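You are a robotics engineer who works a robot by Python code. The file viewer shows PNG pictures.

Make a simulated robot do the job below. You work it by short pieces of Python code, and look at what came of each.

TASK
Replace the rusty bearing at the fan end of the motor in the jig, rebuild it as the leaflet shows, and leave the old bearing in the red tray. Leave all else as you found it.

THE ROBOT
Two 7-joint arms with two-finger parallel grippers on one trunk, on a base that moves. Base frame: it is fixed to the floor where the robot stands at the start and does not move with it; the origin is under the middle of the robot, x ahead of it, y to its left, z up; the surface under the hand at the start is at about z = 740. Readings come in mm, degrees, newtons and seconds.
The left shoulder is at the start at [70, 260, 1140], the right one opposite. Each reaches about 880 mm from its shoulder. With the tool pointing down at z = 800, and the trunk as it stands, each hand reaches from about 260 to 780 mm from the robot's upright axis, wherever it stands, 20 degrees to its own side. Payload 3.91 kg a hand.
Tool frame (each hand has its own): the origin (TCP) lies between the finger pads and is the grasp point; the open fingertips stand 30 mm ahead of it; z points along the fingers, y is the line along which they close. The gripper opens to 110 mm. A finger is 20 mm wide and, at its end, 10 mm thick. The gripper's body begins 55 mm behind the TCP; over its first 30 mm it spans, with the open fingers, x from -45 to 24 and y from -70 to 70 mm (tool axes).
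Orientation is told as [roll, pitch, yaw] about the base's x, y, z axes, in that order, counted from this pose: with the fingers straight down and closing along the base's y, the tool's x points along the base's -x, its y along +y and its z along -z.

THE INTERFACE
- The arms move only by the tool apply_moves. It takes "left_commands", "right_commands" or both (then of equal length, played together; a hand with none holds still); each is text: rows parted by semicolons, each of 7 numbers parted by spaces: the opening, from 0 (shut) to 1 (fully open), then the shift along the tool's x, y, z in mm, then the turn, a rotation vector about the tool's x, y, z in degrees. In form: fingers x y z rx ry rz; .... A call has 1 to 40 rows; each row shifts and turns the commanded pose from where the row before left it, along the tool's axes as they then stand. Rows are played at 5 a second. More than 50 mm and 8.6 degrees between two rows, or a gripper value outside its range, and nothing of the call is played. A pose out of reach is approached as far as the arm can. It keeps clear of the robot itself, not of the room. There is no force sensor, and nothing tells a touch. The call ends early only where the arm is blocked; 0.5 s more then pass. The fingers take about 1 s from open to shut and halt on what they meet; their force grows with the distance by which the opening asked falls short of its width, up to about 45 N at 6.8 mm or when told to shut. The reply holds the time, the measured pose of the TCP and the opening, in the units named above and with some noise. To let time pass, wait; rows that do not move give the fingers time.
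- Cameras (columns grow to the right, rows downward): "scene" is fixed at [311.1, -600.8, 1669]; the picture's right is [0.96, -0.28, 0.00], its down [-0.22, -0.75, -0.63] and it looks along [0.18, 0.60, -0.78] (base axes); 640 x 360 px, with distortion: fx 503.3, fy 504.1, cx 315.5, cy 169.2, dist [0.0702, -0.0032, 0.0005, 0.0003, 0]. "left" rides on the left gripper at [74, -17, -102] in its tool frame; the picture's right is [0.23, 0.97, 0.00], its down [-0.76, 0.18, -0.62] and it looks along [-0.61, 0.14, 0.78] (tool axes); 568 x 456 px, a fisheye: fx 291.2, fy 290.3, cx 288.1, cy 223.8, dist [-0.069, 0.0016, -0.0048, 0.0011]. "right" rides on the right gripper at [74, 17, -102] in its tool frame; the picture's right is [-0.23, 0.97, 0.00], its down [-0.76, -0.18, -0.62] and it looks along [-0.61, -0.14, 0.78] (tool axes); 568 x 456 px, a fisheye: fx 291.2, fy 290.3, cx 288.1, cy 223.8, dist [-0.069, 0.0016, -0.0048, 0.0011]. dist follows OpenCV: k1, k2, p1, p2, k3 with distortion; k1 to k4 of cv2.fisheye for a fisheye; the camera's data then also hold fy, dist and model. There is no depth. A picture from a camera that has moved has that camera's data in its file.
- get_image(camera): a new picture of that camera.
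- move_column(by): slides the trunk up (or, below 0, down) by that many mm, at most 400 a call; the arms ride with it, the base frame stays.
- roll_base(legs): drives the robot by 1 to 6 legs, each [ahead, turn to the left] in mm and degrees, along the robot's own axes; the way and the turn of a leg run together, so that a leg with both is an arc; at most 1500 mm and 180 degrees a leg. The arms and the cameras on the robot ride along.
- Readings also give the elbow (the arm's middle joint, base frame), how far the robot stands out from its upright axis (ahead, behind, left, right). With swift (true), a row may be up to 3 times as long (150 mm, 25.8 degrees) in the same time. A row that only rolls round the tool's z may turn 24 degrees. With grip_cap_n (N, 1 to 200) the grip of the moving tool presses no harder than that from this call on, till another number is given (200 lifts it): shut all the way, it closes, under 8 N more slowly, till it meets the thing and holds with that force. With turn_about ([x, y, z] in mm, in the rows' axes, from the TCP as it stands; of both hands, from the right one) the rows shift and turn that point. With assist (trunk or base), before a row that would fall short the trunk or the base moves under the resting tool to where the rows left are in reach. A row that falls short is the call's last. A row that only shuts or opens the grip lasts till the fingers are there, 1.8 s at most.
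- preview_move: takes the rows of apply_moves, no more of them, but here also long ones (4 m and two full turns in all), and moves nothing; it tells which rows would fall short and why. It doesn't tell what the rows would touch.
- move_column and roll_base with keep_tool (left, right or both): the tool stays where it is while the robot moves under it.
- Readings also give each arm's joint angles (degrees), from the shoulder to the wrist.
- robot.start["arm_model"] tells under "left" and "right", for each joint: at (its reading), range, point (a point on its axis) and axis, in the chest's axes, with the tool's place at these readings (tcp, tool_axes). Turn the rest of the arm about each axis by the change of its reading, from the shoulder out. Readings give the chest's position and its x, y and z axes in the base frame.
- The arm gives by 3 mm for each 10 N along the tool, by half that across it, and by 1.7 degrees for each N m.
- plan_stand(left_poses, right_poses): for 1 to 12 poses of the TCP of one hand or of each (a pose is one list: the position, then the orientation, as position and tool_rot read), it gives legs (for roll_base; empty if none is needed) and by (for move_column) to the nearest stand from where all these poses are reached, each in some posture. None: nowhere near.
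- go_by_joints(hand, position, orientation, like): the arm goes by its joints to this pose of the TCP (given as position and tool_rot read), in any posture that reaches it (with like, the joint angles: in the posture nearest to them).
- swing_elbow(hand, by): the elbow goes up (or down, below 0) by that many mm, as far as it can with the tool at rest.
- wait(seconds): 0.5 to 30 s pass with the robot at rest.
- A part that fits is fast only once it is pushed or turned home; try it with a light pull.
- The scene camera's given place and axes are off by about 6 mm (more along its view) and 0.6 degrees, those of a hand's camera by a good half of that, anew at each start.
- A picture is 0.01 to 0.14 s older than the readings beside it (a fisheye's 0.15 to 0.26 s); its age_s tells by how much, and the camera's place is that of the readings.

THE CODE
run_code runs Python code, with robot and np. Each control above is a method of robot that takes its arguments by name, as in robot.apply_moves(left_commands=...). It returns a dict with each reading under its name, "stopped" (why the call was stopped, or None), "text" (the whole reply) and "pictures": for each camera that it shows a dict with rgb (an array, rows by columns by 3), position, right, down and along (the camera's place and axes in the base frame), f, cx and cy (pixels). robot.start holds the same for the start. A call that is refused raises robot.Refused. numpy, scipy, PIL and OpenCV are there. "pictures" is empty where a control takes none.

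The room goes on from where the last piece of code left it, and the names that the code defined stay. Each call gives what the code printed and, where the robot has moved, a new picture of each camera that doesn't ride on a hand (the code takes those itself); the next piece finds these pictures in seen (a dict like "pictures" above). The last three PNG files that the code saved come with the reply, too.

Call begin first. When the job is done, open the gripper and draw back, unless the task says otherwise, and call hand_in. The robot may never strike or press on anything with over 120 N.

Request:
begin()

```text
The code runs in /workdir/runs/start0.
time_s: 0.0
left_position: [388.2, 461.9, 1152.4]
left_tool_rot: [0.0, 0.0, -0.1]
left_width: 110.1
left_joint angles: [-7.2, 138.7, 16.2, 111.4, -72.2, 45.8, 129.5]
left_elbow: [135.8, 501.4, 1423.0]
right_position: [456.5, -14.7, 1108.5]
right_tool_rot: [0.0, 0.1, 0.0]
right_width: 110.3
right_joint angles: [136.3, 1.4, -110.6, 97.4, -64.1, 43.5, -172.5]
right_elbow: [341.9, -241.4, 1408.0]
trunk travel left (down, up): [-650.0, 290.0]
robot x, y, heading: [0.5, 1.6, -0.4]
stands out: [504.0, 284.0, 586.0, 326.0]
chest position: [-0.6, 0.6, 1139.4]
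chest axes: [[1.0, 0.0, -0.0001], [0.0, 1.0, -0.0002], [0.0001, 0.0002, 1.0]]
at 0 s; pictures: scene
```

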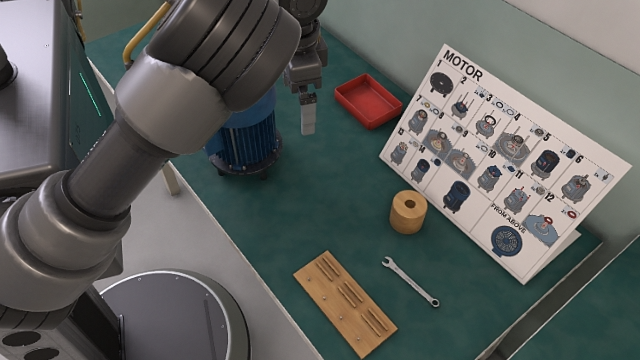

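```python
import json
from PIL import Image
def show(d):
    for k,v in d.items():
        if k in('pictures','text'): continue
        print(k,v)
show(robot.start)
print(robot.start['pictures'].keys())
for c in ['left','right','scene']:
    r=robot.get_image(camera=c)
    p=r['pictures'][c]
    print({k:v for k,v in p.items() if k!='rgb'})
    Image.fromarray(p['rgb']).resize((p['rgb'].shape[1]*2,p['rgb'].shape[0]*2),Image.LANCZOS).save(f'{c}.png')
print(r['text'])
```

```text
stopped None
time_s 0.0
left_position [388.2, 461.9, 1152.4]
left_tool_rot [0.0, 0.0, -0.1]
left_width 110.1
left_joint angles [-7.2, 138.7, 16.2, 111.4, -72.2, 45.8, 129.5]
left_elbow [135.8, 501.4, 1423.0]
right_position [456.5, -14.7, 1108.5]
right_tool_rot [0.0, 0.1, 0.0]
right_width 110.3
right_joint angles [136.3, 1.4, -110.6, 97.4, -64.1, 43.5, -172.5]
right_elbow [341.9, -241.4, 1408.0]
trunk travel left (down, up) [-650.0, 290.0]
robot x, y, heading [0.5, 1.6, -0.4]
stands out [504.0, 284.0, 586.0, 326.0]
chest position [-0.6, 0.6, 1139.4]
chest axes [[1.0, 0.0, -0.0001], [0.0, 1.0, -0.0002], [0.0001, 0.0002, 1.0]]
arm_model {'left': {'at': [-7.18, 138.71, 16.22, 111.38, -72.17, 45.82, 129.5], 'range': [[-66.0, 170.0], [-23.0, 147.0], [-147.0, 147.0], [2.0, 144.0], [-84.0, 84.0], [-115.0, 115.0], [-172.0, 172.0]], 'point': [[69.8, 187.6, 0.1], [69.8, 259.9, 0.1], [80.5, 334.8, 84.8], [135.6, 503.1, 284.2], [352.2, 418.6, 257.0], [387.6, 461.5, 203.0], [387.6, 461.5, 148.0]], 'axis': [[0.0, -1.0, -0.0002], [0.9922, 0.0, -0.1248], [-0.0938, -0.6598, -0.7456], [0.1981, 0.7216, -0.6634], [-0.4431, -0.5378, -0.7173], [-0.7717, 0.636, -0.0002], [-0.0002, 0.0, 1.0]], 'slides': [False, False, False, False, False, False, False], 'tcp': [387.6, 461.5, 13.0], 'tool_axes': [[-1.0, 0.0, -0.0002], [0.0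, 1.0, 0.0], [0.0002, 0.0, -1.0]]}, 'right': {'at': [136.34, 1.44, -110.62, 97.38, -64.08, 43.48, -172.46], 'range': [[-66.0, 170.0], [-23.0, 147.0], [-147.0, 147.0], [2.0, 144.0], [-84.0, 84.0], [-115.0, 115.0], [-172.0, 172.0]], 'point': [[69.8, -188.0, 0.0], [69.8, -260.4, 0.0], [148.2, -263.2, 82.1], [339.4, -240.9, 266.7], [403.5, -21.9, 214.5], [456.4, -14.8, 158.3], [456.4, -14.8, 103.3]], 'axis': [[0.0, -1.0, -0.0002], [0.7235, 0.0001, -0.6903], [0.6901, -0.0252, 0.7233], [-0.6711, 0.3519, 0.6525], [0.7191, 0.0951, 0.6883], [-0.1314, 0.9913, 0.0003], [0.0002, 0.0003, -1.0]], 'slides': [False, False, False, False, False, False, False], 'tcp': [456.4, -14.8, -31.7], 'tool_axes': [[-1.0, -0.0001, -0.0002], [-0.0001, 1.0, 0.0003], [0.0002, 0.0003, -1.0]]}}
dict_keys(['scene', 'right', 'left'])
{'position': array([ 314.1,  445.1, 1253.9]), 'right': array([-0.2273,  0.9738, -0.0013]), 'down': array([0.7609, 0.1785, 0.6239]), 'along': array([ 0.6078,  0.1408, -0.7815]), 'f': 291.2, 'cx': 288.1, 'cy': 223.8, 'fy': 290.3, 'dist': array([-0.069 ,  0.0016, -0.0048,  0.0011]), 'model': 'fisheye', 'age_s': 0.186}
{'position': array([ 382.3,    2.9, 1210.2]), 'right': array([ 0.2281,  0.9737, -0.0012]), 'down': array([ 0.7606, -0.1775,  0.6245]), 'along': array([ 0.6078, -0.1433, -0.7811]), 'f': 291.2, 'cx': 288.1, 'cy': 223.8, 'fy': 290.3, 'dist': array([-0.069 ,  0.0016, -0.0048,  0.0011]), 'model': 'fisheye', 'age_s': 0.217}
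{'position': array([ 311.1, -600.8, 1669. ]), 'right': array([ 0.9598, -0.2806,  0.    ]), 'down': array([-0.2184, -0.7472, -0.6277]), 'along': array([ 0.1761,  0.6025, -0.7785]), 'f': 503.3, 'cx': 315.5, 'cy': 169.2, 'fy': 504.1, 'dist': array([ 0.0702, -0.0032,  0.0005,  0.0003,  0.    ]), 'model': 'radial', 'age_s': 0.057}
taken
at 0 s; pictures: left.png, right.png, scene.png
```

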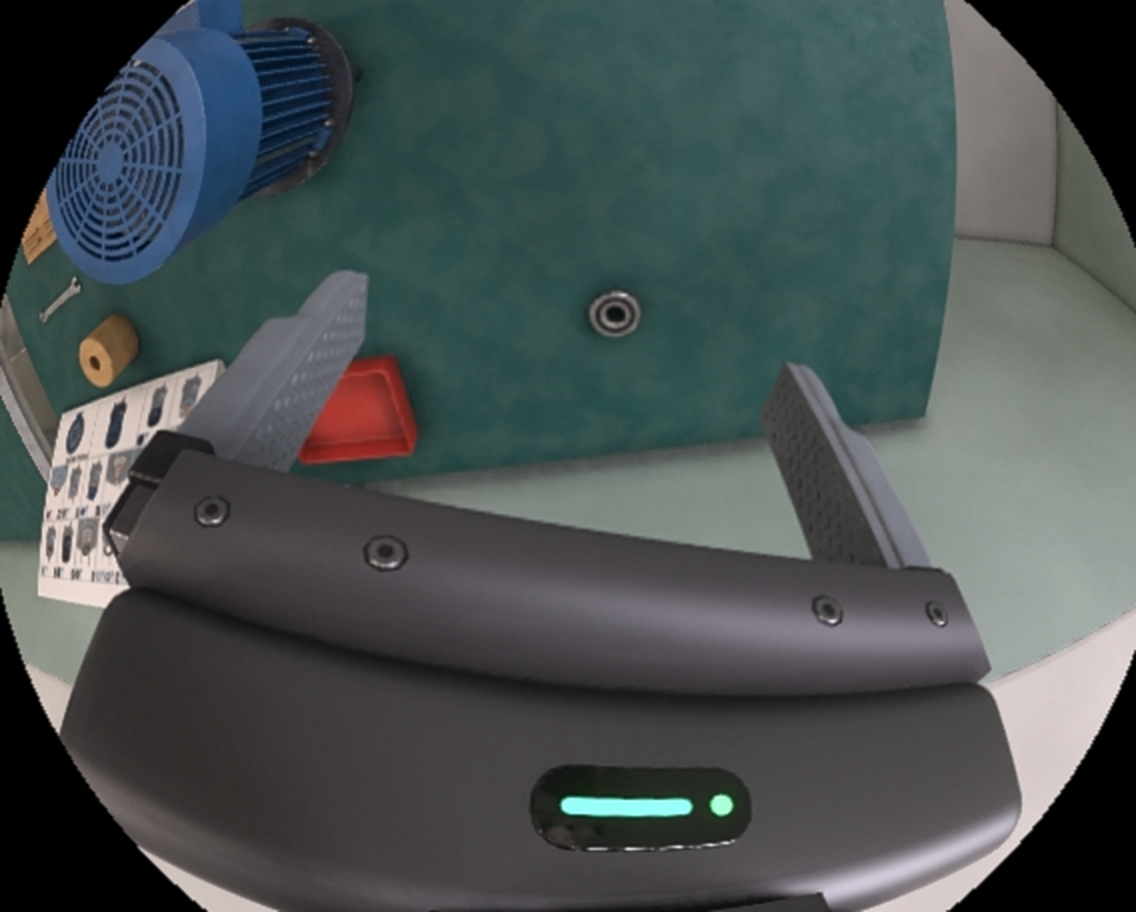

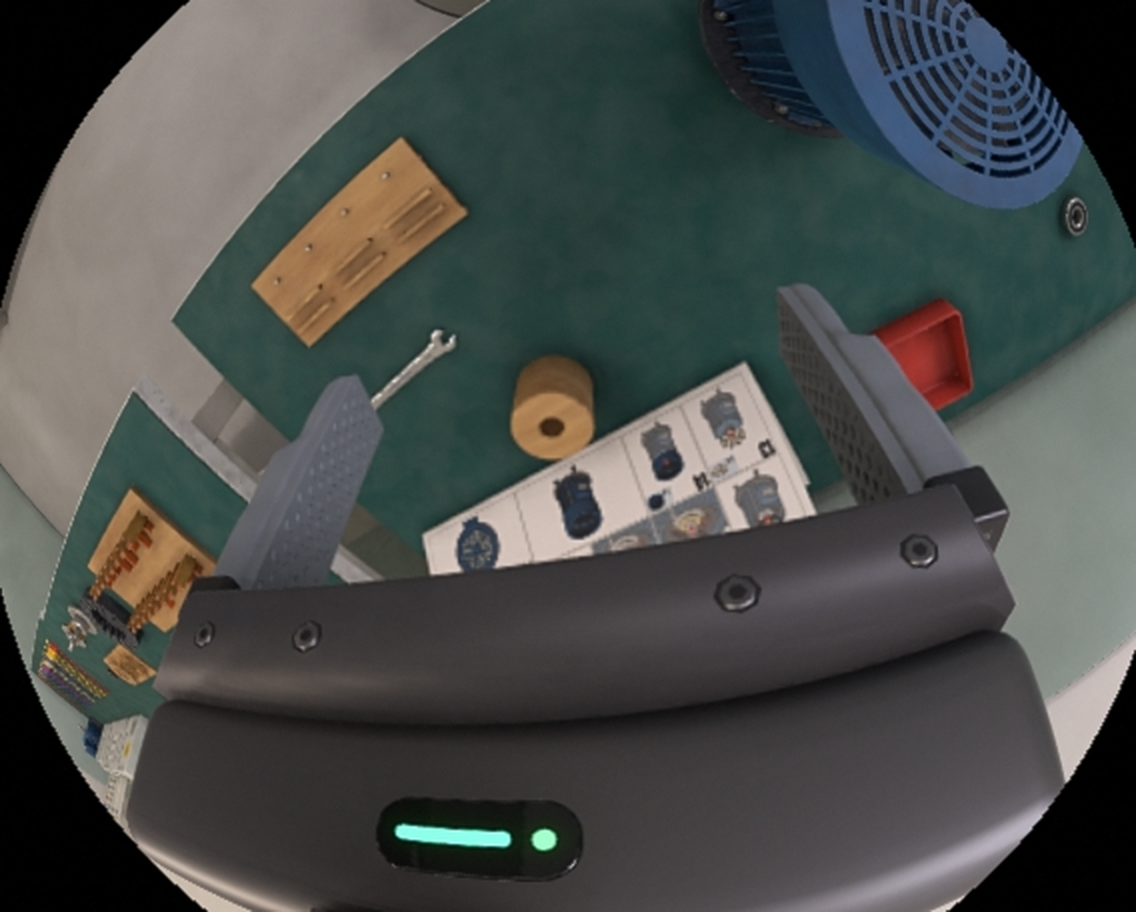

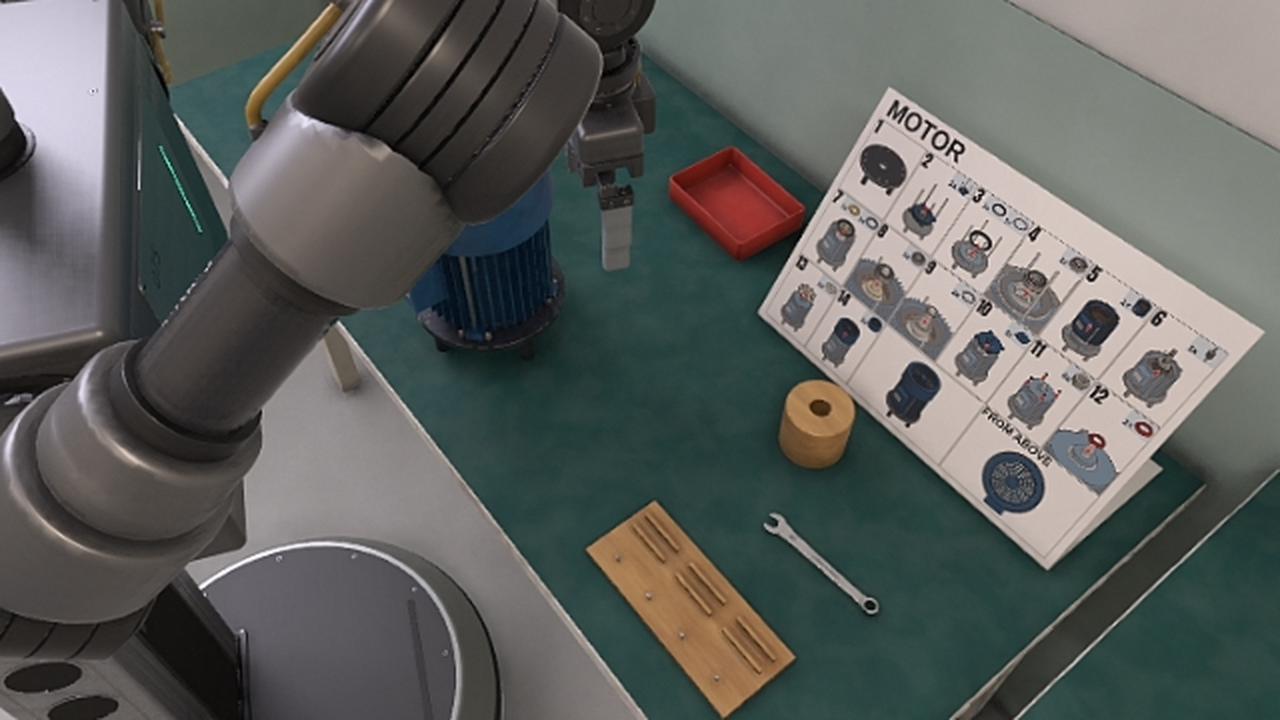

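```python
import time, cv2
from scipy.spatial.transform import Rotation as Rot, Slerp
np.set_printoptions(precision=2,suppress=True,linewidth=160)
R0=np.diag([-1.,1,-1])
def rpy2R(r): return Rot.from_euler('xyz',r,degrees=True).as_matrix()@R0
def R2rpy(R): return Rot.from_matrix(R@R0.T).as_euler('xyz',degrees=True)
def proj(p,P):
    P=np.atleast_2d(np.array(P,float)); d=P-p['position']
    x=d@p['right'];y=d@p['down'];z=d@p['along'];k=p['dist']
    if p['model']=='fisheye':
        r=np.hypot(x,y)+1e-12;th=np.arctan2(r,z)
        td=th*(1+k[0]*th**2+k[1]*th**4+k[2]*th**6+k[3]*th**8)
        u=x/r*td;v=y/r*td
    else:
        a=x/z;b=y/z;r2=a*a+b*b;s=1+k[0]*r2+k[1]*r2**2+k[4]*r2**3
        u=a*s+2*k[2]*a*b+k[3]*(r2+2*a*a);v=b*s+k[2]*(r2+2*b*b)+2*k[3]*a*b
    return np.stack([p['f']*u+p['cx'],p['fy']*v+p['cy']],1)
def ray(p,uv):
    uv=np.atleast_2d(np.array(uv,float));k=p['dist']
    u=(uv[:,0]-p['cx'])/p['f'];v=(uv[:,1]-p['cy'])/p['fy']
    if p['model']=='fisheye':
        td=np.hypot(u,v)+1e-12;th=td.copy()
        for i in range(30): th=td/(1+k[0]*th**2+k[1]*th**4+k[2]*th**6+k[3]*th**8)
        x=np.sin(th)*u/td;y=np.sin(th)*v/td;z=np.cos(th)
    else:
        a=u.copy();b=v.copy()
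        for i in range(20):
            r2=a*a+b*b;s=1+k[0]*r2+k[1]*r2**2+k[4]*r2**3
            a=(u-2*k[2]*a*b-k[3]*(r2+2*a*a))/s;b=(v-k[2]*(r2+2*b*b)-2*k[3]*a*b)/s
        x,y,z=a,b,np.ones_like(a)
    d=x[:,None]*p['right']+y[:,None]*p['down']+z[:,None]*p['along']
    return d/np.linalg.norm(d,axis=1)[:,None]
def onz(p,uv,z):
    d=ray(p,uv);t=(z-p['position'][2])/d[:,2]
    return np.squeeze(p['position']+d*t[:,None])
def tri(obs):
    A=np.zeros((3,3));b=np.zeros(3)
    for p,uv in obs:
        d=ray(p,uv)[0];M=np.eye(3)-np.outer(d,d);A+=M;b+=M@p['position']
    X=np.linalg.solve(A,b)
    return X,[float(np.linalg.norm(proj(p,X)[0]-uv)) for p,uv in obs]
def pic(c):
    r=robot.get_image(camera=c);return r['pictures'][c]
S0=pic('scene');L0=pic('left');Rr0=pic('right')
print('bearing',onz(L0,[307,157],745))
print('cowl center',tri([(L0,[55,81]),(Rr0,[493,21])]))
print('block top',tri([(S0,[410,204]),(Rr0,[276,213.5])]))
for n,uv in dict(rackA=(293,275),rackB=(327,250.5),rackC=(397.5,329),rackD=(362,358),wr1=(386,262),wr2=(435,302.5),leafL=(379,157),leafR=(523.5,284),tray=(368,103),jig=(245,160)).items():
    print(n,onz(S0,uv,742))
print('leaf TL',tri([(S0,[445,44]),(L0,[20,298])]))
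print('leaf BL',tri([(S0,[379,157]),(Rr0,[373,181])]))
print('leaf BR',tri([(S0,[523.5,284]),(Rr0,[211,266])]))
```

```text
bearing [540.7  534.68 745.  ]
cowl center (array([ 369.03,  184.34, 1000.32]), [0.4856277659623031, 0.673827966905504])
block top (array([663.7 , -83.98, 816.22]), [0.5234866087543314, 0.5872262166533834])
rackA [ 400.4  -133.39  742.  ]
rackB [482.72 -99.26 742.  ]
rackC [ 560.45 -294.35  742.  ]
rackD [ 478.77 -325.75  742.  ]
wr1 [ 591.15 -158.48  742.  ]
wr2 [ 649.95 -265.84  742.  ]
leafL [678.25 109.89 742.  ]
leafR [ 833.19 -277.25  742.  ]
tray [716.74 292.94 742.  ]
jig [366.46 191.24 742.  ]
leaf TL (array([ 725.94,   30.04, 1108.22]), [6.274783946980541, 5.3596025780793655])
leaf BL (array([670.74,  96.11, 759.34]), [0.3094085514699434, 0.34689937952353905])
leaf BR (array([ 820.02, -284.87,  759.2 ]), [1.710970920743971, 1.3511907273922883])
at 0 s; pictures: none, as the robot has not moved
```

```python
from scipy.optimize import least_squares
def leafpts(q):
    o=q[:3];a=q[3];t=q[4];w=q[5];h=q[6]
    ex=np.array([np.cos(a),np.sin(a),0]);n=np.array([-np.sin(a),np.cos(a),0]);ey=np.cos(t)*n+np.sin(t)*np.array([0,0,1])
    return np.array([o,o+w*ex,o+w*ex+h*ey,o+h*ey]),ex,ey
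def res(q):
    P=leafpts(q)[0]
    return np.r_[(proj(S0,P)-np.array([[379,157],[523.5,284],[632,166],[445,44]])).ravel(),(proj(Rr0,P[:2])-np.array([[373,181],[211,266]])).ravel()]
s=least_squares(res,[671,96,759,-1.2,1.0,420,297]);print(s.x,res(s.x))
LP,Lex,Ley=leafpts(s.x);Ln=np.cross(Lex,Ley);print(LP,Ln,np.degrees(s.x[4]))

ST={}
def upd(r):
    for k,v in r.items():
        if k not in('pictures',): ST[k]=v
    return r
upd(robot.start)
def meas(h): return np.array(ST[h+'_position'],float),rpy2R(ST[h+'_tool_rot'])
CMD={h:list(meas(h)) for h in('left','right')}
GR={'left':1.0,'right':1.0}
def rows_for(p0,Ra,targets,g0,step=40,astep=7.5):
    rows=[];p=p0.copy();R=Ra.copy()
    for (p1,R1,g) in targets:
        p1=np.array(p1,float)
        rv=Rot.from_matrix(R.T@R1).as_rotvec()
        n=int(max(1,np.ceil(np.linalg.norm(p1-p)/step-1e-9),np.ceil(np.degrees(np.linalg.norm(rv))/astep-1e-9)))
        dp=(p1-p)/n;dr=rv/n
        for i in range(n):
            rows.append([g,*(R.T@dp),*np.degrees(dr)])
            R=R@Rot.from_rotvec(dr).as_matrix();p=p+dp
    return rows
def fmt(rows): return '; '.join(' '.join(f'{v:.4f}' for v in r) for r in rows)
def st(h=None):
    for hh in ([h] if h else ['left','right']):
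        print(hh,ST[hh+'_position'],ST[hh+'_tool_rot'],'w',ST[hh+'_width'],'j',ST[hh+'_joint angles'],'t',ST['time_s'])
def path(h,targets,step=40,astep=7.5,quiet=False,**kw):
    p0,Ra=CMD[h]
    rows=rows_for(p0,Ra,targets,GR[h],step,astep)
    for i in range(0,len(rows),40):
        r=upd(robot.apply_moves(**{h+'_commands':fmt(rows[i:i+40])},**kw))
        if r['stopped']:
            print('STOPPED',r['stopped']);print(r['text']);CMD[h]=list(meas(h));GR[h]=rows[i][0];return r
    CMD[h]=[np.array(targets[-1][0],float),targets[-1][1].copy()];GR[h]=targets[-1][2]
    if not quiet:
        pm,Rm=meas(h)
        print(h,'pos',pm,'err',pm-CMD[h][0],'rpy',ST[h+'_tool_rot'],'w',ST[h+'_width'],'t',ST['time_s'])
    return r
def mv(h,p=None,R=None,g=None,d=None,**kw):
    p=CMD[h][0].copy() if p is None else np.array(p,float)
    if d is not None: p=p+np.array(d,float)
    R=CMD[h][1] if R is None else (rpy2R(R) if np.ndim(R)==1 else R)
    g=GR[h] if g is None else g
    return path(h,[(p,R,g)],**kw)
def prev(h,targets):
    tg=[(np.array(p,float),(rpy2R(R) if np.ndim(R)==1 else R),GR[h]) for p,R in targets]
    rows=rows_for(*CMD[h],tg,GR[h],step=150,astep=25)
    r=robot.preview_move(**{h+'_commands':fmt(rows)});print(r['text']);return r
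def save(p,name,s=2,box=None,rot=0):
    a=p['rgb'] if isinstance(p,dict) else p
    im=Image.fromarray(a)
    if box: im=im.crop(box)
    im=im.resize((int(im.width*s),int(im.height*s)),Image.BICUBIC)
    if rot: im=im.rotate(rot,expand=True)
    im.save(name)
def planeview(p,o,ex,ey,w,h,s):
    # picture of plane: o top-left, ex right, ey down, w,h mm, s px/mm
    U,V=np.meshgrid((np.arange(int(w*s))+.5)/s,(np.arange(int(h*s))+.5)/s)
    P=np.array(o)+U[...,None]*np.array(ex)+V[...,None]*np.array(ey)
    uv=proj(p,P.reshape(-1,3)).reshape(*U.shape,2).astype(np.float32)
    return cv2.remap(p['rgb'],uv[...,0],uv[...,1],cv2.INTER_CUBIC)
save(planeview(S0,LP[3],Lex,-Ley,s.x[5],s.x[6],3),'leaf.png',1)
LW,LH=s.x[5],s.x[6]
```

```text
[671.15  96.49 758.85  -1.2    1.04 410.31 294.39] [-0.13  0.2  -0.64  1.45 -0.27 -0.42  0.04  0.21  0.34  0.31  0.62  1.38]
[[ 671.15   96.49  758.85]
 [ 821.   -285.48  758.85]
 [ 960.56 -230.73 1012.2 ]
 [ 810.71  151.24 1012.2 ]] [-0.8  -0.31  0.51] 59.38582593440161
at 0 s; pictures: leaf.png
```

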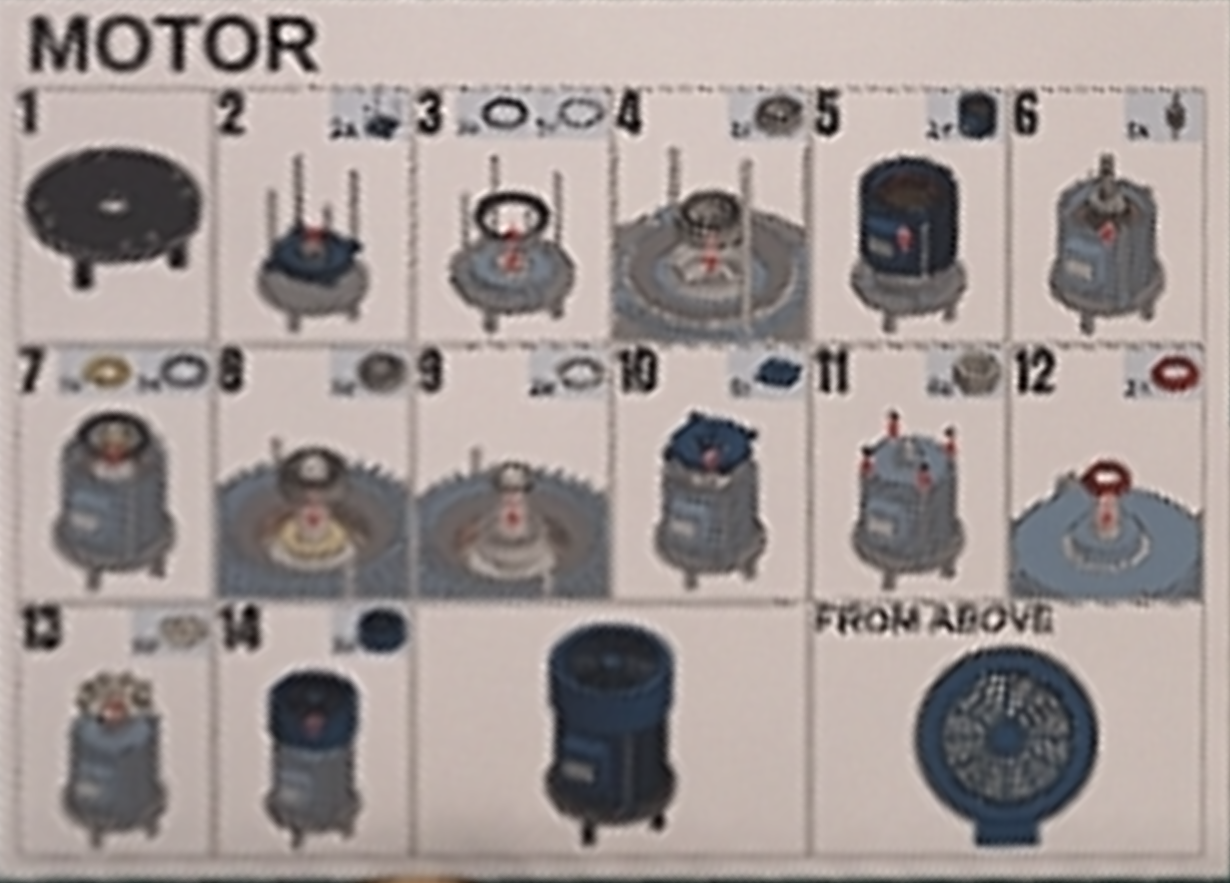

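```python
CAMT={'left':np.array([74,-17,-102.]),'right':np.array([74,17,-102.])}
Rl=rpy2R([0,-40,21.4])
def leafcam(u,v,dist=195):
    T=LP[3]+u*Lex-v*Ley
    return T+dist*Ln-Rl@CAMT['right']
for uv in [(70,160),(200,160),(330,160)]:
    print(leafcam(*uv))
prev('right',[(leafcam(70,150),Rl),(leafcam(200,150),Rl),(leafcam(330,150),Rl)])
```

```text
[724.22  23.81 943.24]
[771.7  -97.22 943.24]
[ 819.18 -218.24  943.24]
right hand would fall short: row 2, 3, 4, 5 (row 2: joint 3, 7 at its end (1 is at the shoulder); short by 45.0 mm and 6.0 degrees; another posture of the arm reaches the last pose; with assist the robot looks for a place from which the rows are in reach)
at 0 s; pictures: scene
```

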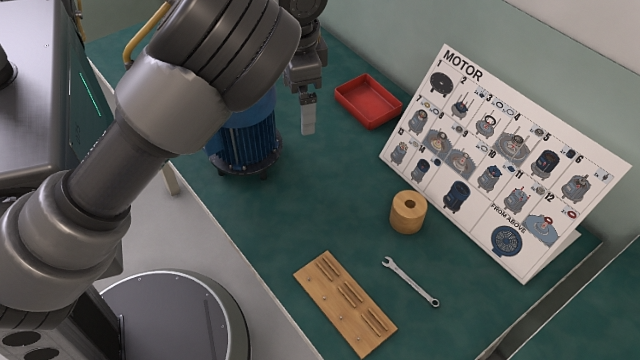

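```python
AM=robot.start['arm_model']
def fk(h,q,full=False,chest=None):
    m=AM[h];R=np.eye(3);t=np.zeros(3);pts=[];axs=[]
    for i in range(7):
        a=np.array(m['axis'][i]);a=a/np.linalg.norm(a);c=np.array(m['point'][i])
        pts.append(R@c+t);axs.append(R@a)
        Ri=Rot.from_rotvec(a*np.radians(q[i]-m['at'][i])).as_matrix()
        t=R@(c-Ri@c)+t;R=R@Ri
    p=R@np.array(m['tcp'])+t;Rt=R@np.array(m['tool_axes']).T
    C=np.array(ST['chest position'] if chest is None else chest);A=np.array(ST['chest axes']).T
    if full: return A@p+C,A@Rt,np.array(pts)@A.T+C,np.array(axs)@A.T
    return A@p+C,A@Rt
def ik(h,p,R,q0,chest=None,w=0.02,it=60):
    rg=np.array(AM[h]['range']);q=np.clip(np.array(q0,float),rg[:,0]+1,rg[:,1]-1);mid=rg.mean(1);half=(rg[:,1]-rg[:,0])/2
    for k in range(it):
        pp,RR,pts,axs=fk(h,q,True,chest)
        e=np.r_[p-pp,200*Rot.from_matrix(R@RR.T).as_rotvec()]
        J=np.r_[np.cross(axs,pp-pts).T,200*axs.T]
        Ji=J.T@np.linalg.inv(J@J.T+100*np.eye(6))
        dq=Ji@e
        if k<it-10: dq+=(np.eye(7)-np.linalg.pinv(J)@J)@(-w*5*((q-mid)/half)**3)
        dq=np.degrees(dq);dq*=min(1,15/np.abs(dq).max())
        q=np.clip(q+dq,rg[:,0]+1,rg[:,1]-1)
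    pp,RR=fk(h,q,chest=chest)
    return q,np.linalg.norm(np.r_[p-pp,200*Rot.from_matrix(R@RR.T).as_rotvec()])
def margin(h,q):
    rg=np.array(AM[h]['range']);return np.minimum(q-rg[:,0],rg[:,1]-q).min()
def iks(h,p,R,n=25,chest=None):
    R=rpy2R(R) if np.ndim(R)==1 else R
    rg=np.array(AM[h]['range']);out=[];rs=np.random.RandomState(0)
    for i in range(n):
        q,e=ik(h,np.array(p,float),R,rs.uniform(rg[:,0],rg[:,1]),chest)
        if e<1 and not any(np.abs(q-o).max()<20 for o in out): out.append(q)
    out.sort(key=lambda q:-margin(h,q))
    for q in out: print(np.round(q),'m',round(margin(h,q)),'elbow',np.round(fk(h,q,True,chest)[2][3]))
    return out
print(fk('right',ST['right_joint angles']))
t=time.time()
o=iks('right',leafcam(200,150),Rl);print(time.time()-t)
o=iks('right',[456,-15,1108],[0,0,0])
o=iks('right',[369,184,1000],[0,0,90])
o=iks('left',[369,184,1000],[0,0,-90])
```

```text
(array([ 455.45,  -14.06, 1107.26]), array([[-1., -0., -0.],
       [-0.,  1., -0.],
       [ 0., -0., -1.]]))
[ 91.  13. -88.  59. -55. -15. 109.] m 29 elbow [ 445. -317. 1149.]
[ 66.   1. -16.  55. -63. -66.  59.] m 21 elbow [ 427. -259. 1012.]
[ 58.  -9.   1.  64. -36. -82.  21.] m 14 elbow [ 402. -203.  965.]
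[ 55. -14.   1.  68.   1. -84. -15.] m 9 elbow [ 388. -169.  954.]
[ 58. -19.   2.  64.  36. -82. -48.] m 4 elbow [ 389. -138.  975.]
1.432910680770874
[ 140.    0. -117.   99.  -55.   46. -169.] m 3 elbow [ 321. -234. 1422.]
[ 124.   29. -103.  139.  -70.   22.  110.] m 5 elbow [ 361.  419. 1324.]
at 0 s; pictures: none, as the robot has not moved
```

```python
def sync(h=None):
    for hh in ([h] if h else ['left','right']): CMD[hh]=list(meas(hh))
def col(by,**kw):
    r=upd(robot.move_column(by=by,**kw));
    if r['stopped']: print(r['text'])
    sync();print('chest',ST['chest position']);return r
def gbj(h,p,rpy,like=None):
    if np.ndim(rpy)==2: rpy=R2rpy(rpy)
    kw={} if like is None else {'like':[float(v) for v in like]}
    r=upd(robot.go_by_joints(hand=h,position=[float(v) for v in p],orientation=[float(v) for v in rpy],**kw))
    if r['stopped']: print(r['text']);sync(h)
    else: CMD[h]=[np.array(p,float),rpy2R(rpy)]
    st(h);return r
col(100)
o=iks('right',[660,-170,1100],Rl)
o=iks('right',leafcam(70,150),Rl)
o=iks('right',leafcam(330,150),Rl)
```

```text
chest [0.3, 0.3, 1238.4]
[100.  34. -90.  99. -64. -19. 131.] m 20 elbow [ 398. -443. 1293.]
[  46.  -11.    2.  103.    6. -111.  -23.] m 4 elbow [ 357. -187. 1001.]
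[  47.   -4.  -11.  102.   31. -112.  -34.] m 3 elbow [ 366. -228. 1003.]
[ 82.   1. -91.  58. -49. -27. 115.] m 24 elbow [ 445. -238. 1185.]
[ 67.   0. -57.  57. -52. -48.  86.] m 23 elbow [ 425. -235. 1105.]
[ 54.  -6. -32.  61. -39. -65.  54.] m 17 elbow [ 390. -205. 1041.]
[ 48. -11. -23.  65. -20. -72.  27.] m 12 elbow [ 364. -175. 1013.]
[ 44. -20. -16.  65.  13. -72. -11.] m 3 elbow [ 339. -125. 1007.]
[ 83.  16. -92.  38. -42.  -1.  90.] m 36 elbow [ 439. -335. 1190.]
[ 65.  10. -19.  35. -45. -45.  33.] m 33 elbow [ 422. -314. 1105.]
[ 71.  13. -42.  32. -49. -30.  52.] m 30 elbow [ 430. -326. 1138.]
[ 59.   3.   2.  42. -32. -60.   8.] m 26 elbow [ 410. -282. 1071.]
[ 57.  -5.  16.  47. -10. -67. -20.] m 18 elbow [ 403. -238. 1058.]
[ 64. -14.  35.  43.  29. -61. -70.] m 9 elbow [ 416. -187. 1100.]
[  78.  -15.   72.   33.   48.  -38. -108.] m 8 elbow [ 437. -190. 1171.]
at 2 s; pictures: scene
```

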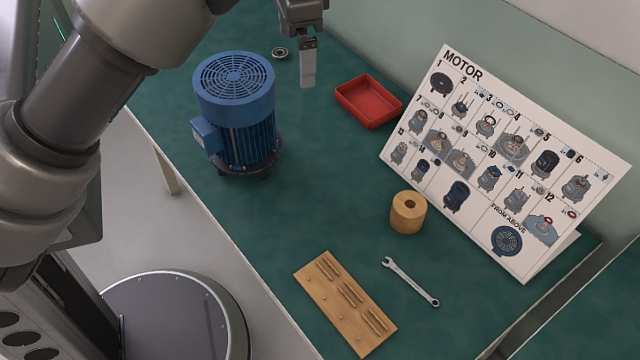

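```python
S1=seen['scene']
gbj('right',[640,-170,1150],Rl,like=[100,34,-90,99,-64,-19,131])
prev('right',[(leafcam(70,130),Rl),(leafcam(200,130),Rl),(leafcam(330,130),Rl)])
```

```text
right [641.4, -170.8, 1149.8] [0.0, -40.1, 21.4] w 110.3 j [108.2, 34.0, -93.7, 103.3, -66.1, -13.8, 137.5] t 7.9
every row is in reach
at 8 s; pictures: scene
```

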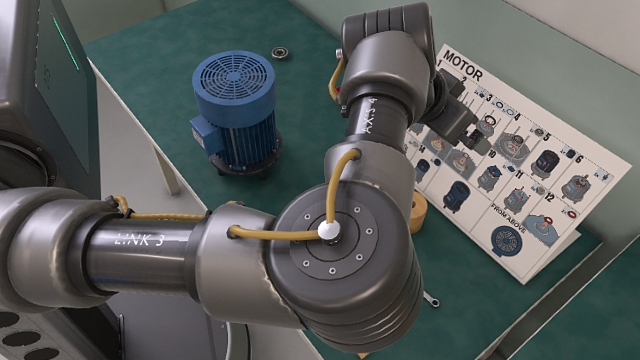

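```python
LF=[]
for u in [80,205,330]:
    mv('right',leafcam(u,150),Rl)
    robot.wait(seconds=0.5)
    p=pic('right');LF.append(p)
    save(planeview(p,LP[3]+(u-90)*Lex-90*Ley,Lex,-Ley,180,130,7),f'leaf{u}.png',1)
```

```text
right pos [730.7  15.3 953.4] err [-1.91 -1.06  1.56] rpy [-0.1, -40.0, 21.7] w 110.3 t 10.0
right pos [ 778.  -100.8  951.2] err [-0.27 -0.79 -0.64] rpy [0.0, -40.1, 21.6] w 110.3 t 11.9
right pos [ 822.9 -215.3  951.6] err [-1.02  1.08 -0.24] rpy [0.0, -40.1, 21.6] w 110.3 t 13.9
at 14 s; pictures: scene, leaf80.png, leaf205.png, leaf330.png
```

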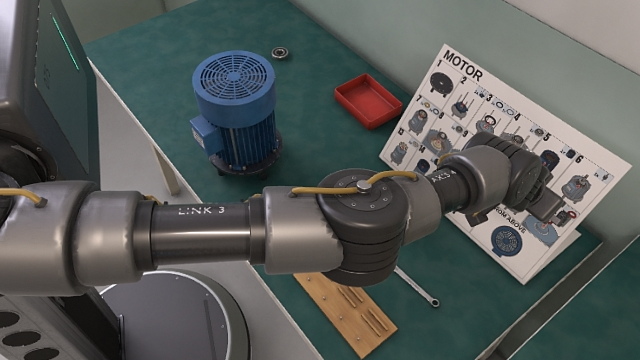

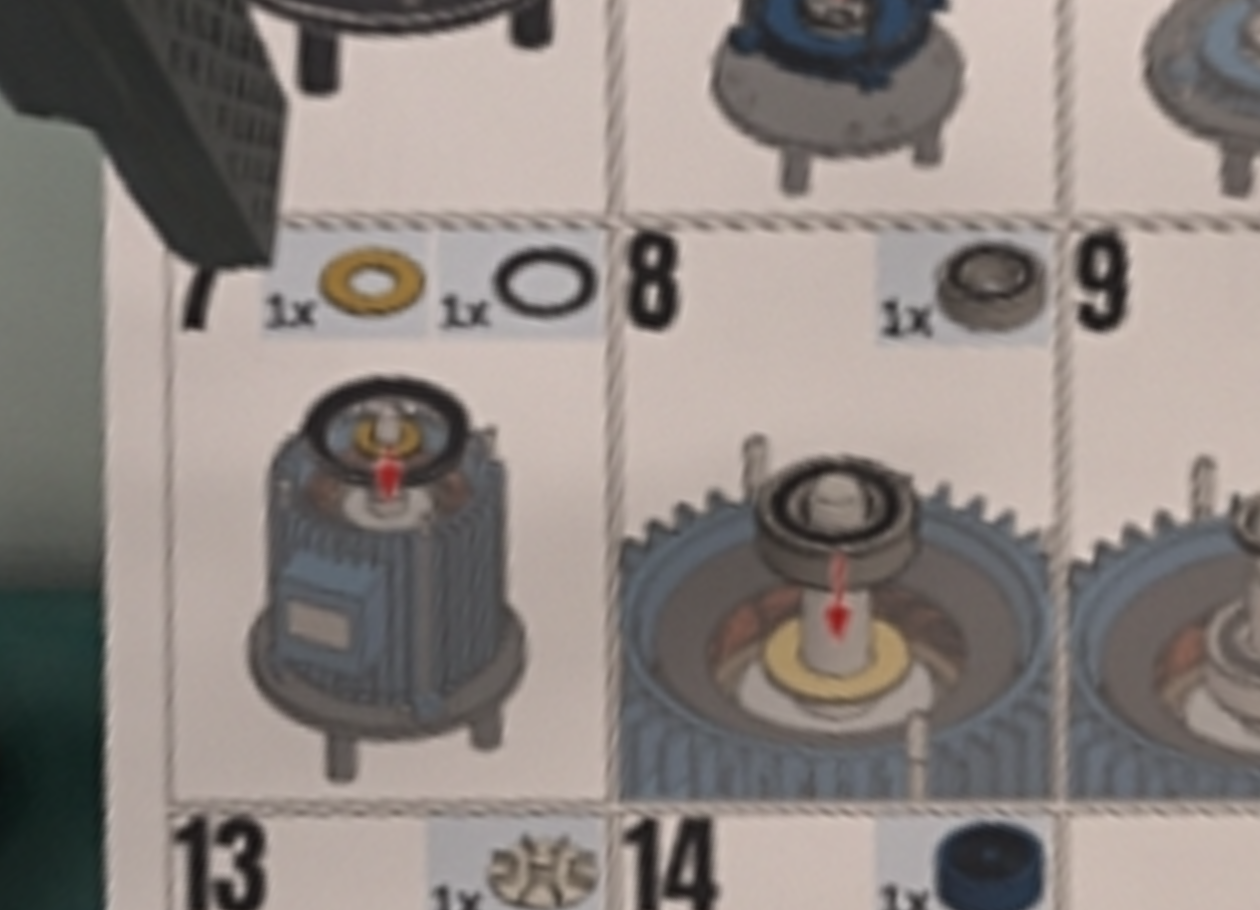

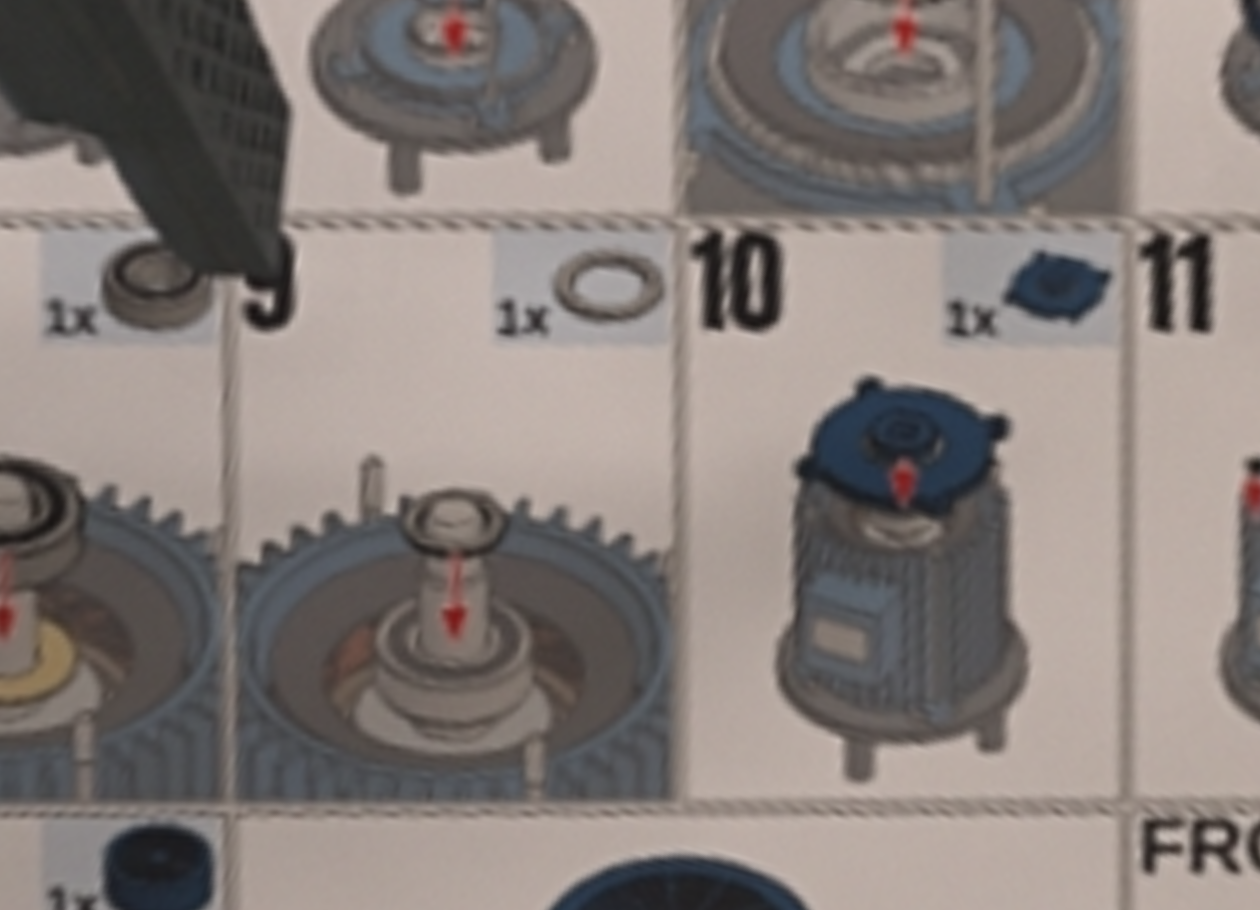

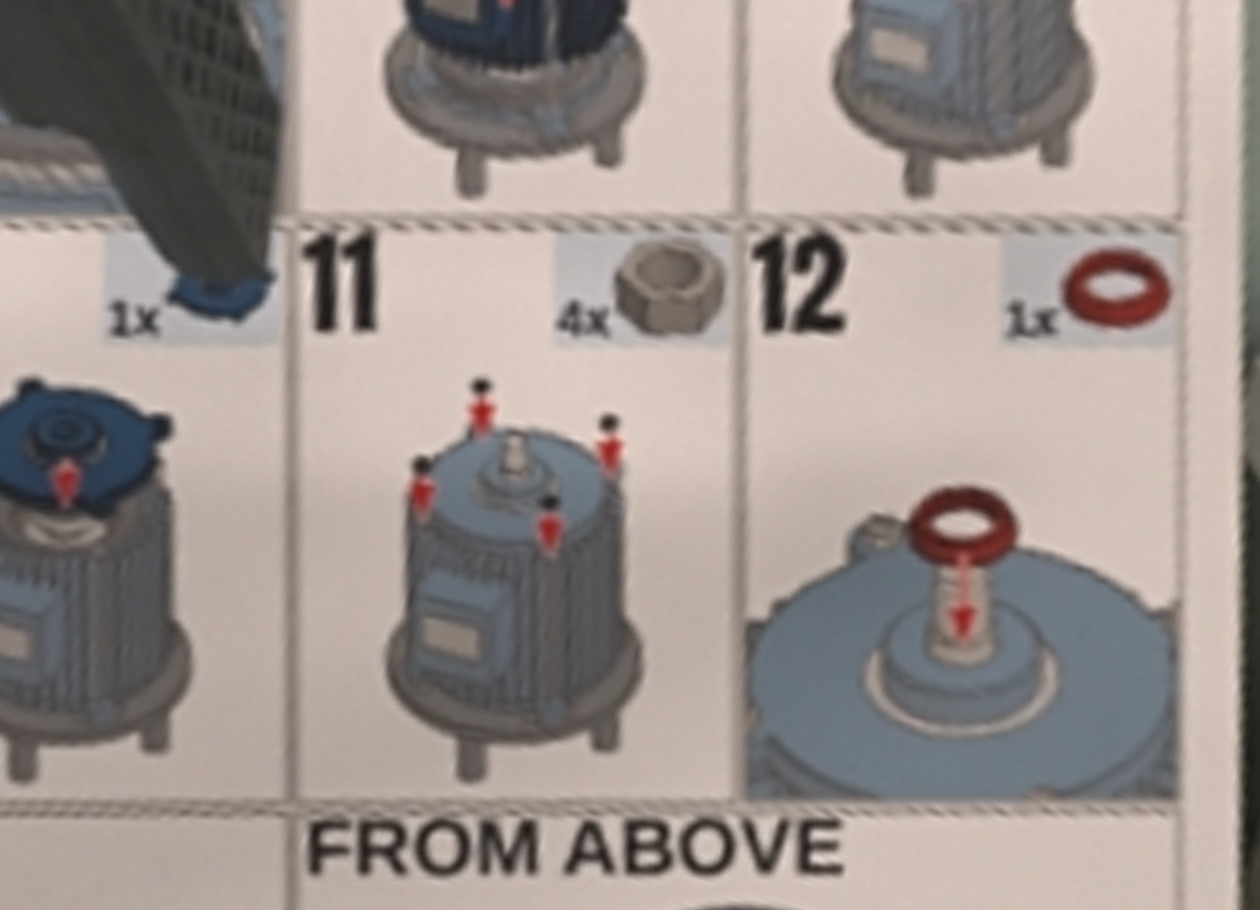

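```python
LF2=[]
for u,v,nm in [(290,225,'a'),(80,225,'b'),(130,70,'c'),(300,70,'d')]:
    mv('right',leafcam(u,v,200),Rl)
    robot.wait(seconds=0.5)
    p=pic('right');LF2.append(p)
save(planeview(LF2[0],LP[3]+(150)*Lex-195*Ley,Lex,-Ley,240,100,5.5),'leafa.png',1)
save(planeview(LF2[1],LP[3]+(0)*Lex-195*Ley,Lex,-Ley,160,100,8),'leafb.png',1)
a=planeview(LF2[2],LP[3]+(60)*Lex-20*Ley,Lex,-Ley,170,100,6);b=planeview(LF2[3],LP[3]+(225)*Lex-20*Ley,Lex,-Ley,170,100,6)
save(np.vstack([a,b]),'leafc.png',1)
```

```text
right pos [ 769.4 -192.8  888.5] err [-0.35  1.86 -1.34] rpy [-0.1, -40.1, 21.6] w 110.3 t 15.6
right pos [693.    1.  889.3] err [-0.05  0.16 -0.54] rpy [-0.1, -40.1, 21.6] w 110.3 t 17.9
right pos [ 783.2  -16.9 1022.1] err [-1.6  -0.02 -1.14] rpy [0.0, -40.0, 21.6] w 110.3 t 19.8
right pos [ 846.1 -173.8 1022.5] err [-0.78  1.34 -0.74] rpy [0.0, -40.0, 21.5] w 110.3 t 21.7
at 22 s; pictures: scene, leafa.png, leafb.png, leafc.png
```

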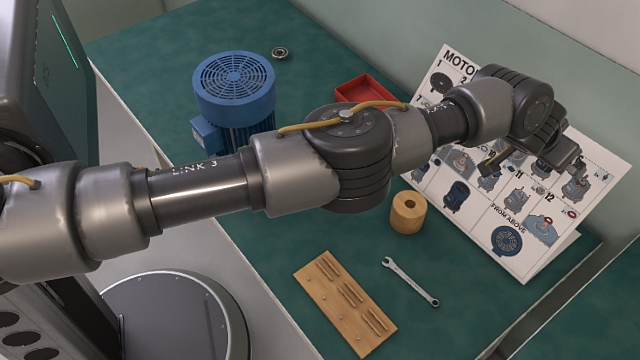

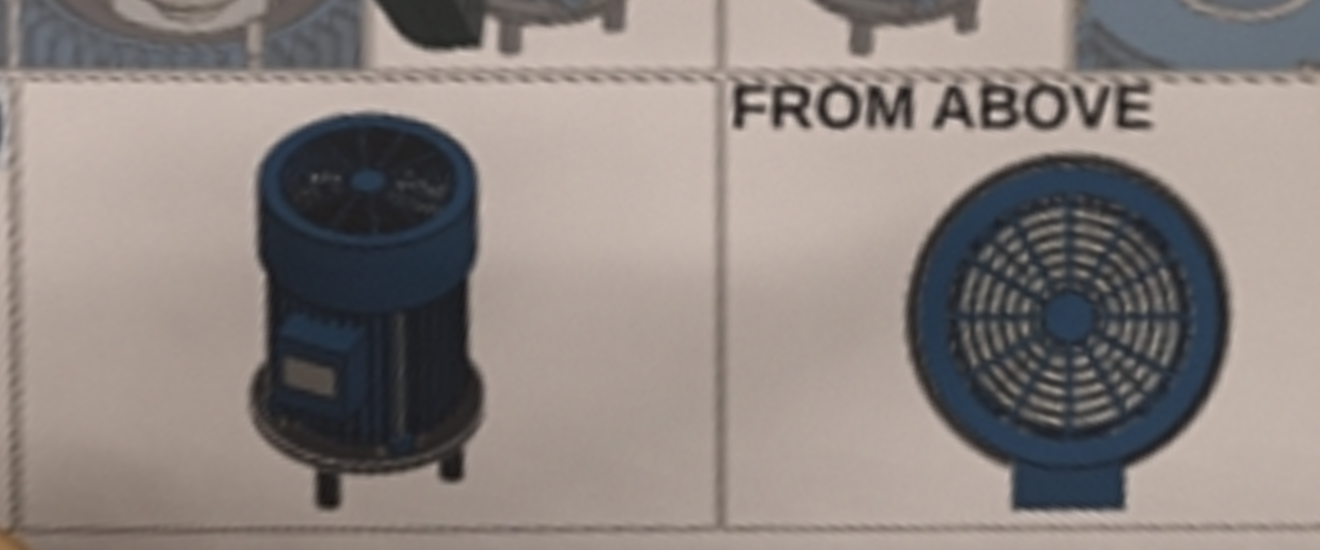

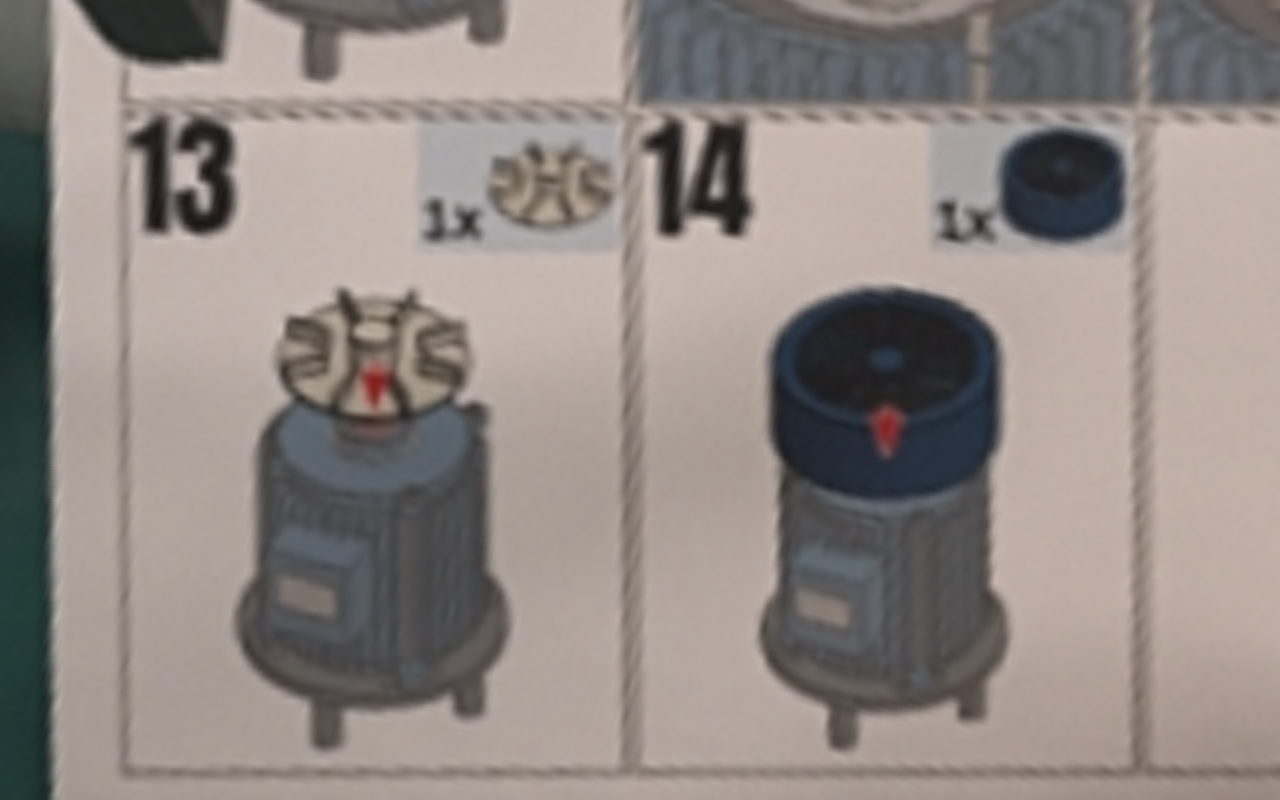

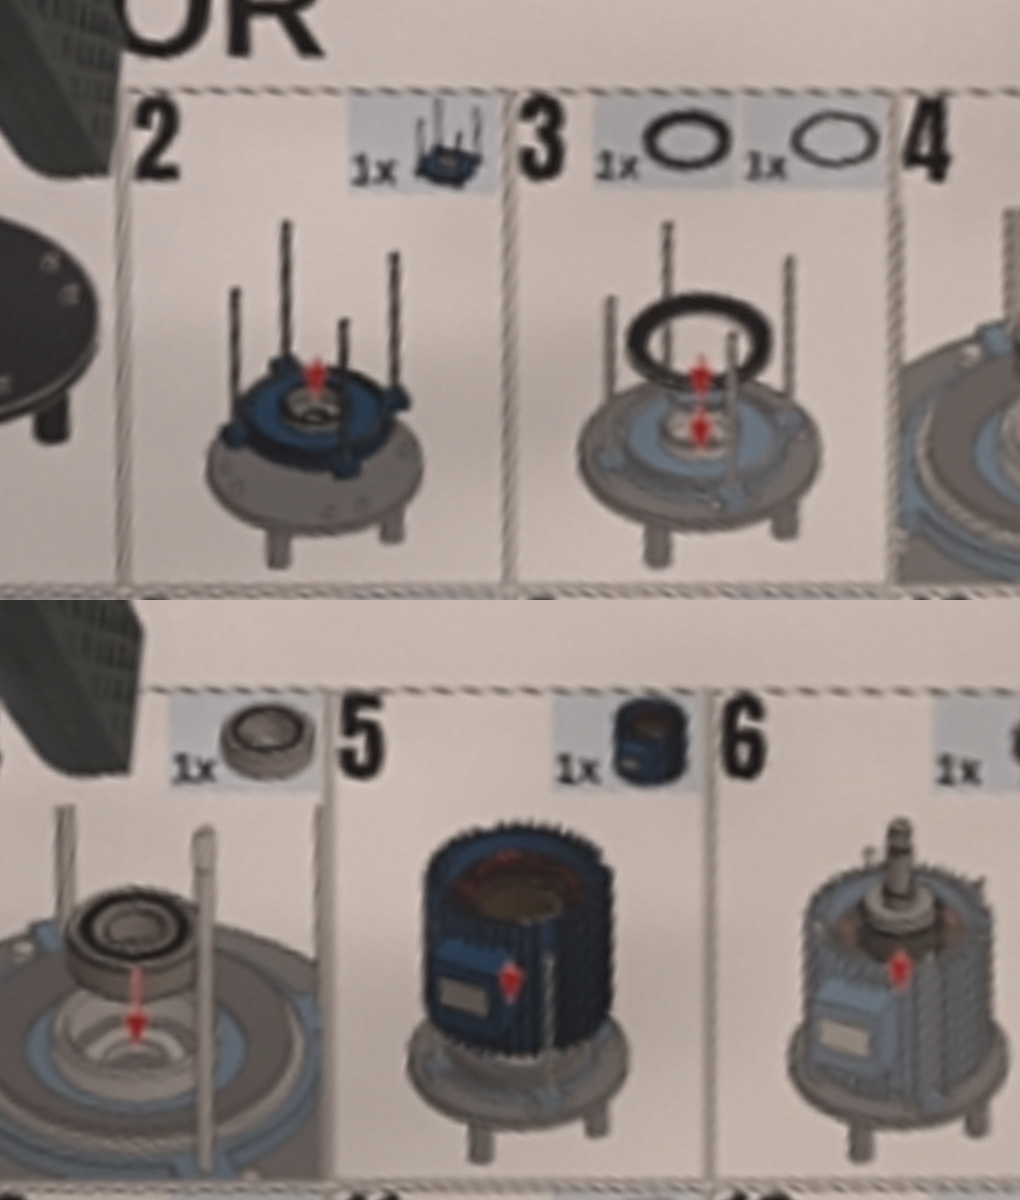

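```python
mv('right',[700,-190,1080],Rl)
for dz in [1140,1240,1330,1420]:
    for h,p in [('left',[369,184,960]),('left',[412,0,960]),('left',[500,0,960]),('left',[412,0,760]),('left',[540,535,750]),('left',[716,293,760])]:
        rg=np.array(AM[h]['range']);rs=np.random.RandomState(0);best=None
        for i in range(10):
            q,e=ik(h,np.array(p,float),rpy2R([0,0,-90]),rs.uniform(rg[:,0],rg[:,1]),chest=[0,0,dz])
            m=np.minimum(q-rg[:,0],rg[:,1]-q)[:6].min()
            if e<1 and (best is None or m>best[0]): best=(m,q)
        print(dz,h,p,best and (round(best[0]),np.round(best[1])))
print('edge',onz(S1,[325,360],740),onz(S1,[180,173],740),onz(S1,[88,57],740))
```

```text
right pos [ 699.9 -190.  1079.8] err [-0.1  0.  -0.2] rpy [-0.1, -40.3, 21.6] w 110.3 t 23.6
1140 left [369, 184, 960] (4, array([ 118.,   28., -107.,  140.,  -69.,   14.,  110.]))
1140 left [412, 0, 960] (18, array([ 116.,   -0., -105.,  111.,  -66.,   19.,  112.]))
1140 left [500, 0, 960] (16, array([ 115.,   -2., -111.,   92.,  -68.,   24.,   93.]))
1140 left [412, 0, 760] (19, array([  91.,   -4., -116.,  101.,  -64.,   -4.,  104.]))
1140 left [540, 535, 750] (21, array([ 88.,   9., 119.,  67.,  63.,   9., 102.]))
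1140 left [716, 293, 760] (22, array([ 58.,   2.,   1.,  36.,   1., -93., -94.]))
1240 left [369, 184, 960] (7, array([ 106.,   25., -116.,  137.,  -66.,   -4.,  108.]))
1240 left [412, 0, 960] (20, array([ 105.,   -3., -112.,  109.,  -64.,    7.,  111.]))
1240 left [500, 0, 960] (18, array([ 102.,   -2., -113.,   90.,  -66.,   13.,   92.]))
1240 left [412, 0, 760] (7, array([  66.,   -0., -101.,   85.,  -77.,  -23.,   85.]))
1240 left [540, 535, 750] (24, array([ 34.,  22.,  31.,  51., -57., -91., -71.]))
1240 left [716, 293, 760] None
1330 left [369, 184, 960] (10, array([  86.,   26., -111.,  128.,  -74.,  -17.,  100.]))
1330 left [412, 0, 960] (19, array([  92.,   -4., -116.,  102.,  -64.,   -3.,  105.]))
1330 left [500, 0, 960] (19, array([  91.,   -4., -116.,   83.,  -64.,    4.,   87.]))
1330 left [412, 0, 760] (14, array([ 11.,  -9., -39.,  78.,  14., -92., -64.]))
1330 left [540, 535, 750] (32, array([ 34.,  23.,  19.,  34., -25., -72., -94.]))
1330 left [716, 293, 760] None
1420 left [369, 184, 960] None
1420 left [412, 0, 960] (8, array([  70.,   -1., -104.,   88.,  -76.,  -19.,   89.]))
1420 left [500, 0, 960] (18, array([  79.,   -5., -116.,   71.,  -63.,   -2.,   78.]))
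1420 left [412, 0, 760] (18, array([ 25.,  -5., -51.,  49., -41., -64.,  -3.]))
1420 left [540, 535, 750] None
1420 left [716, 293, 760] None
edge [ 413.91 -309.94  740.  ] [213.01 196.44 740.  ] [ 17.04 690.51 740.  ]
at 24 s; pictures: scene
```

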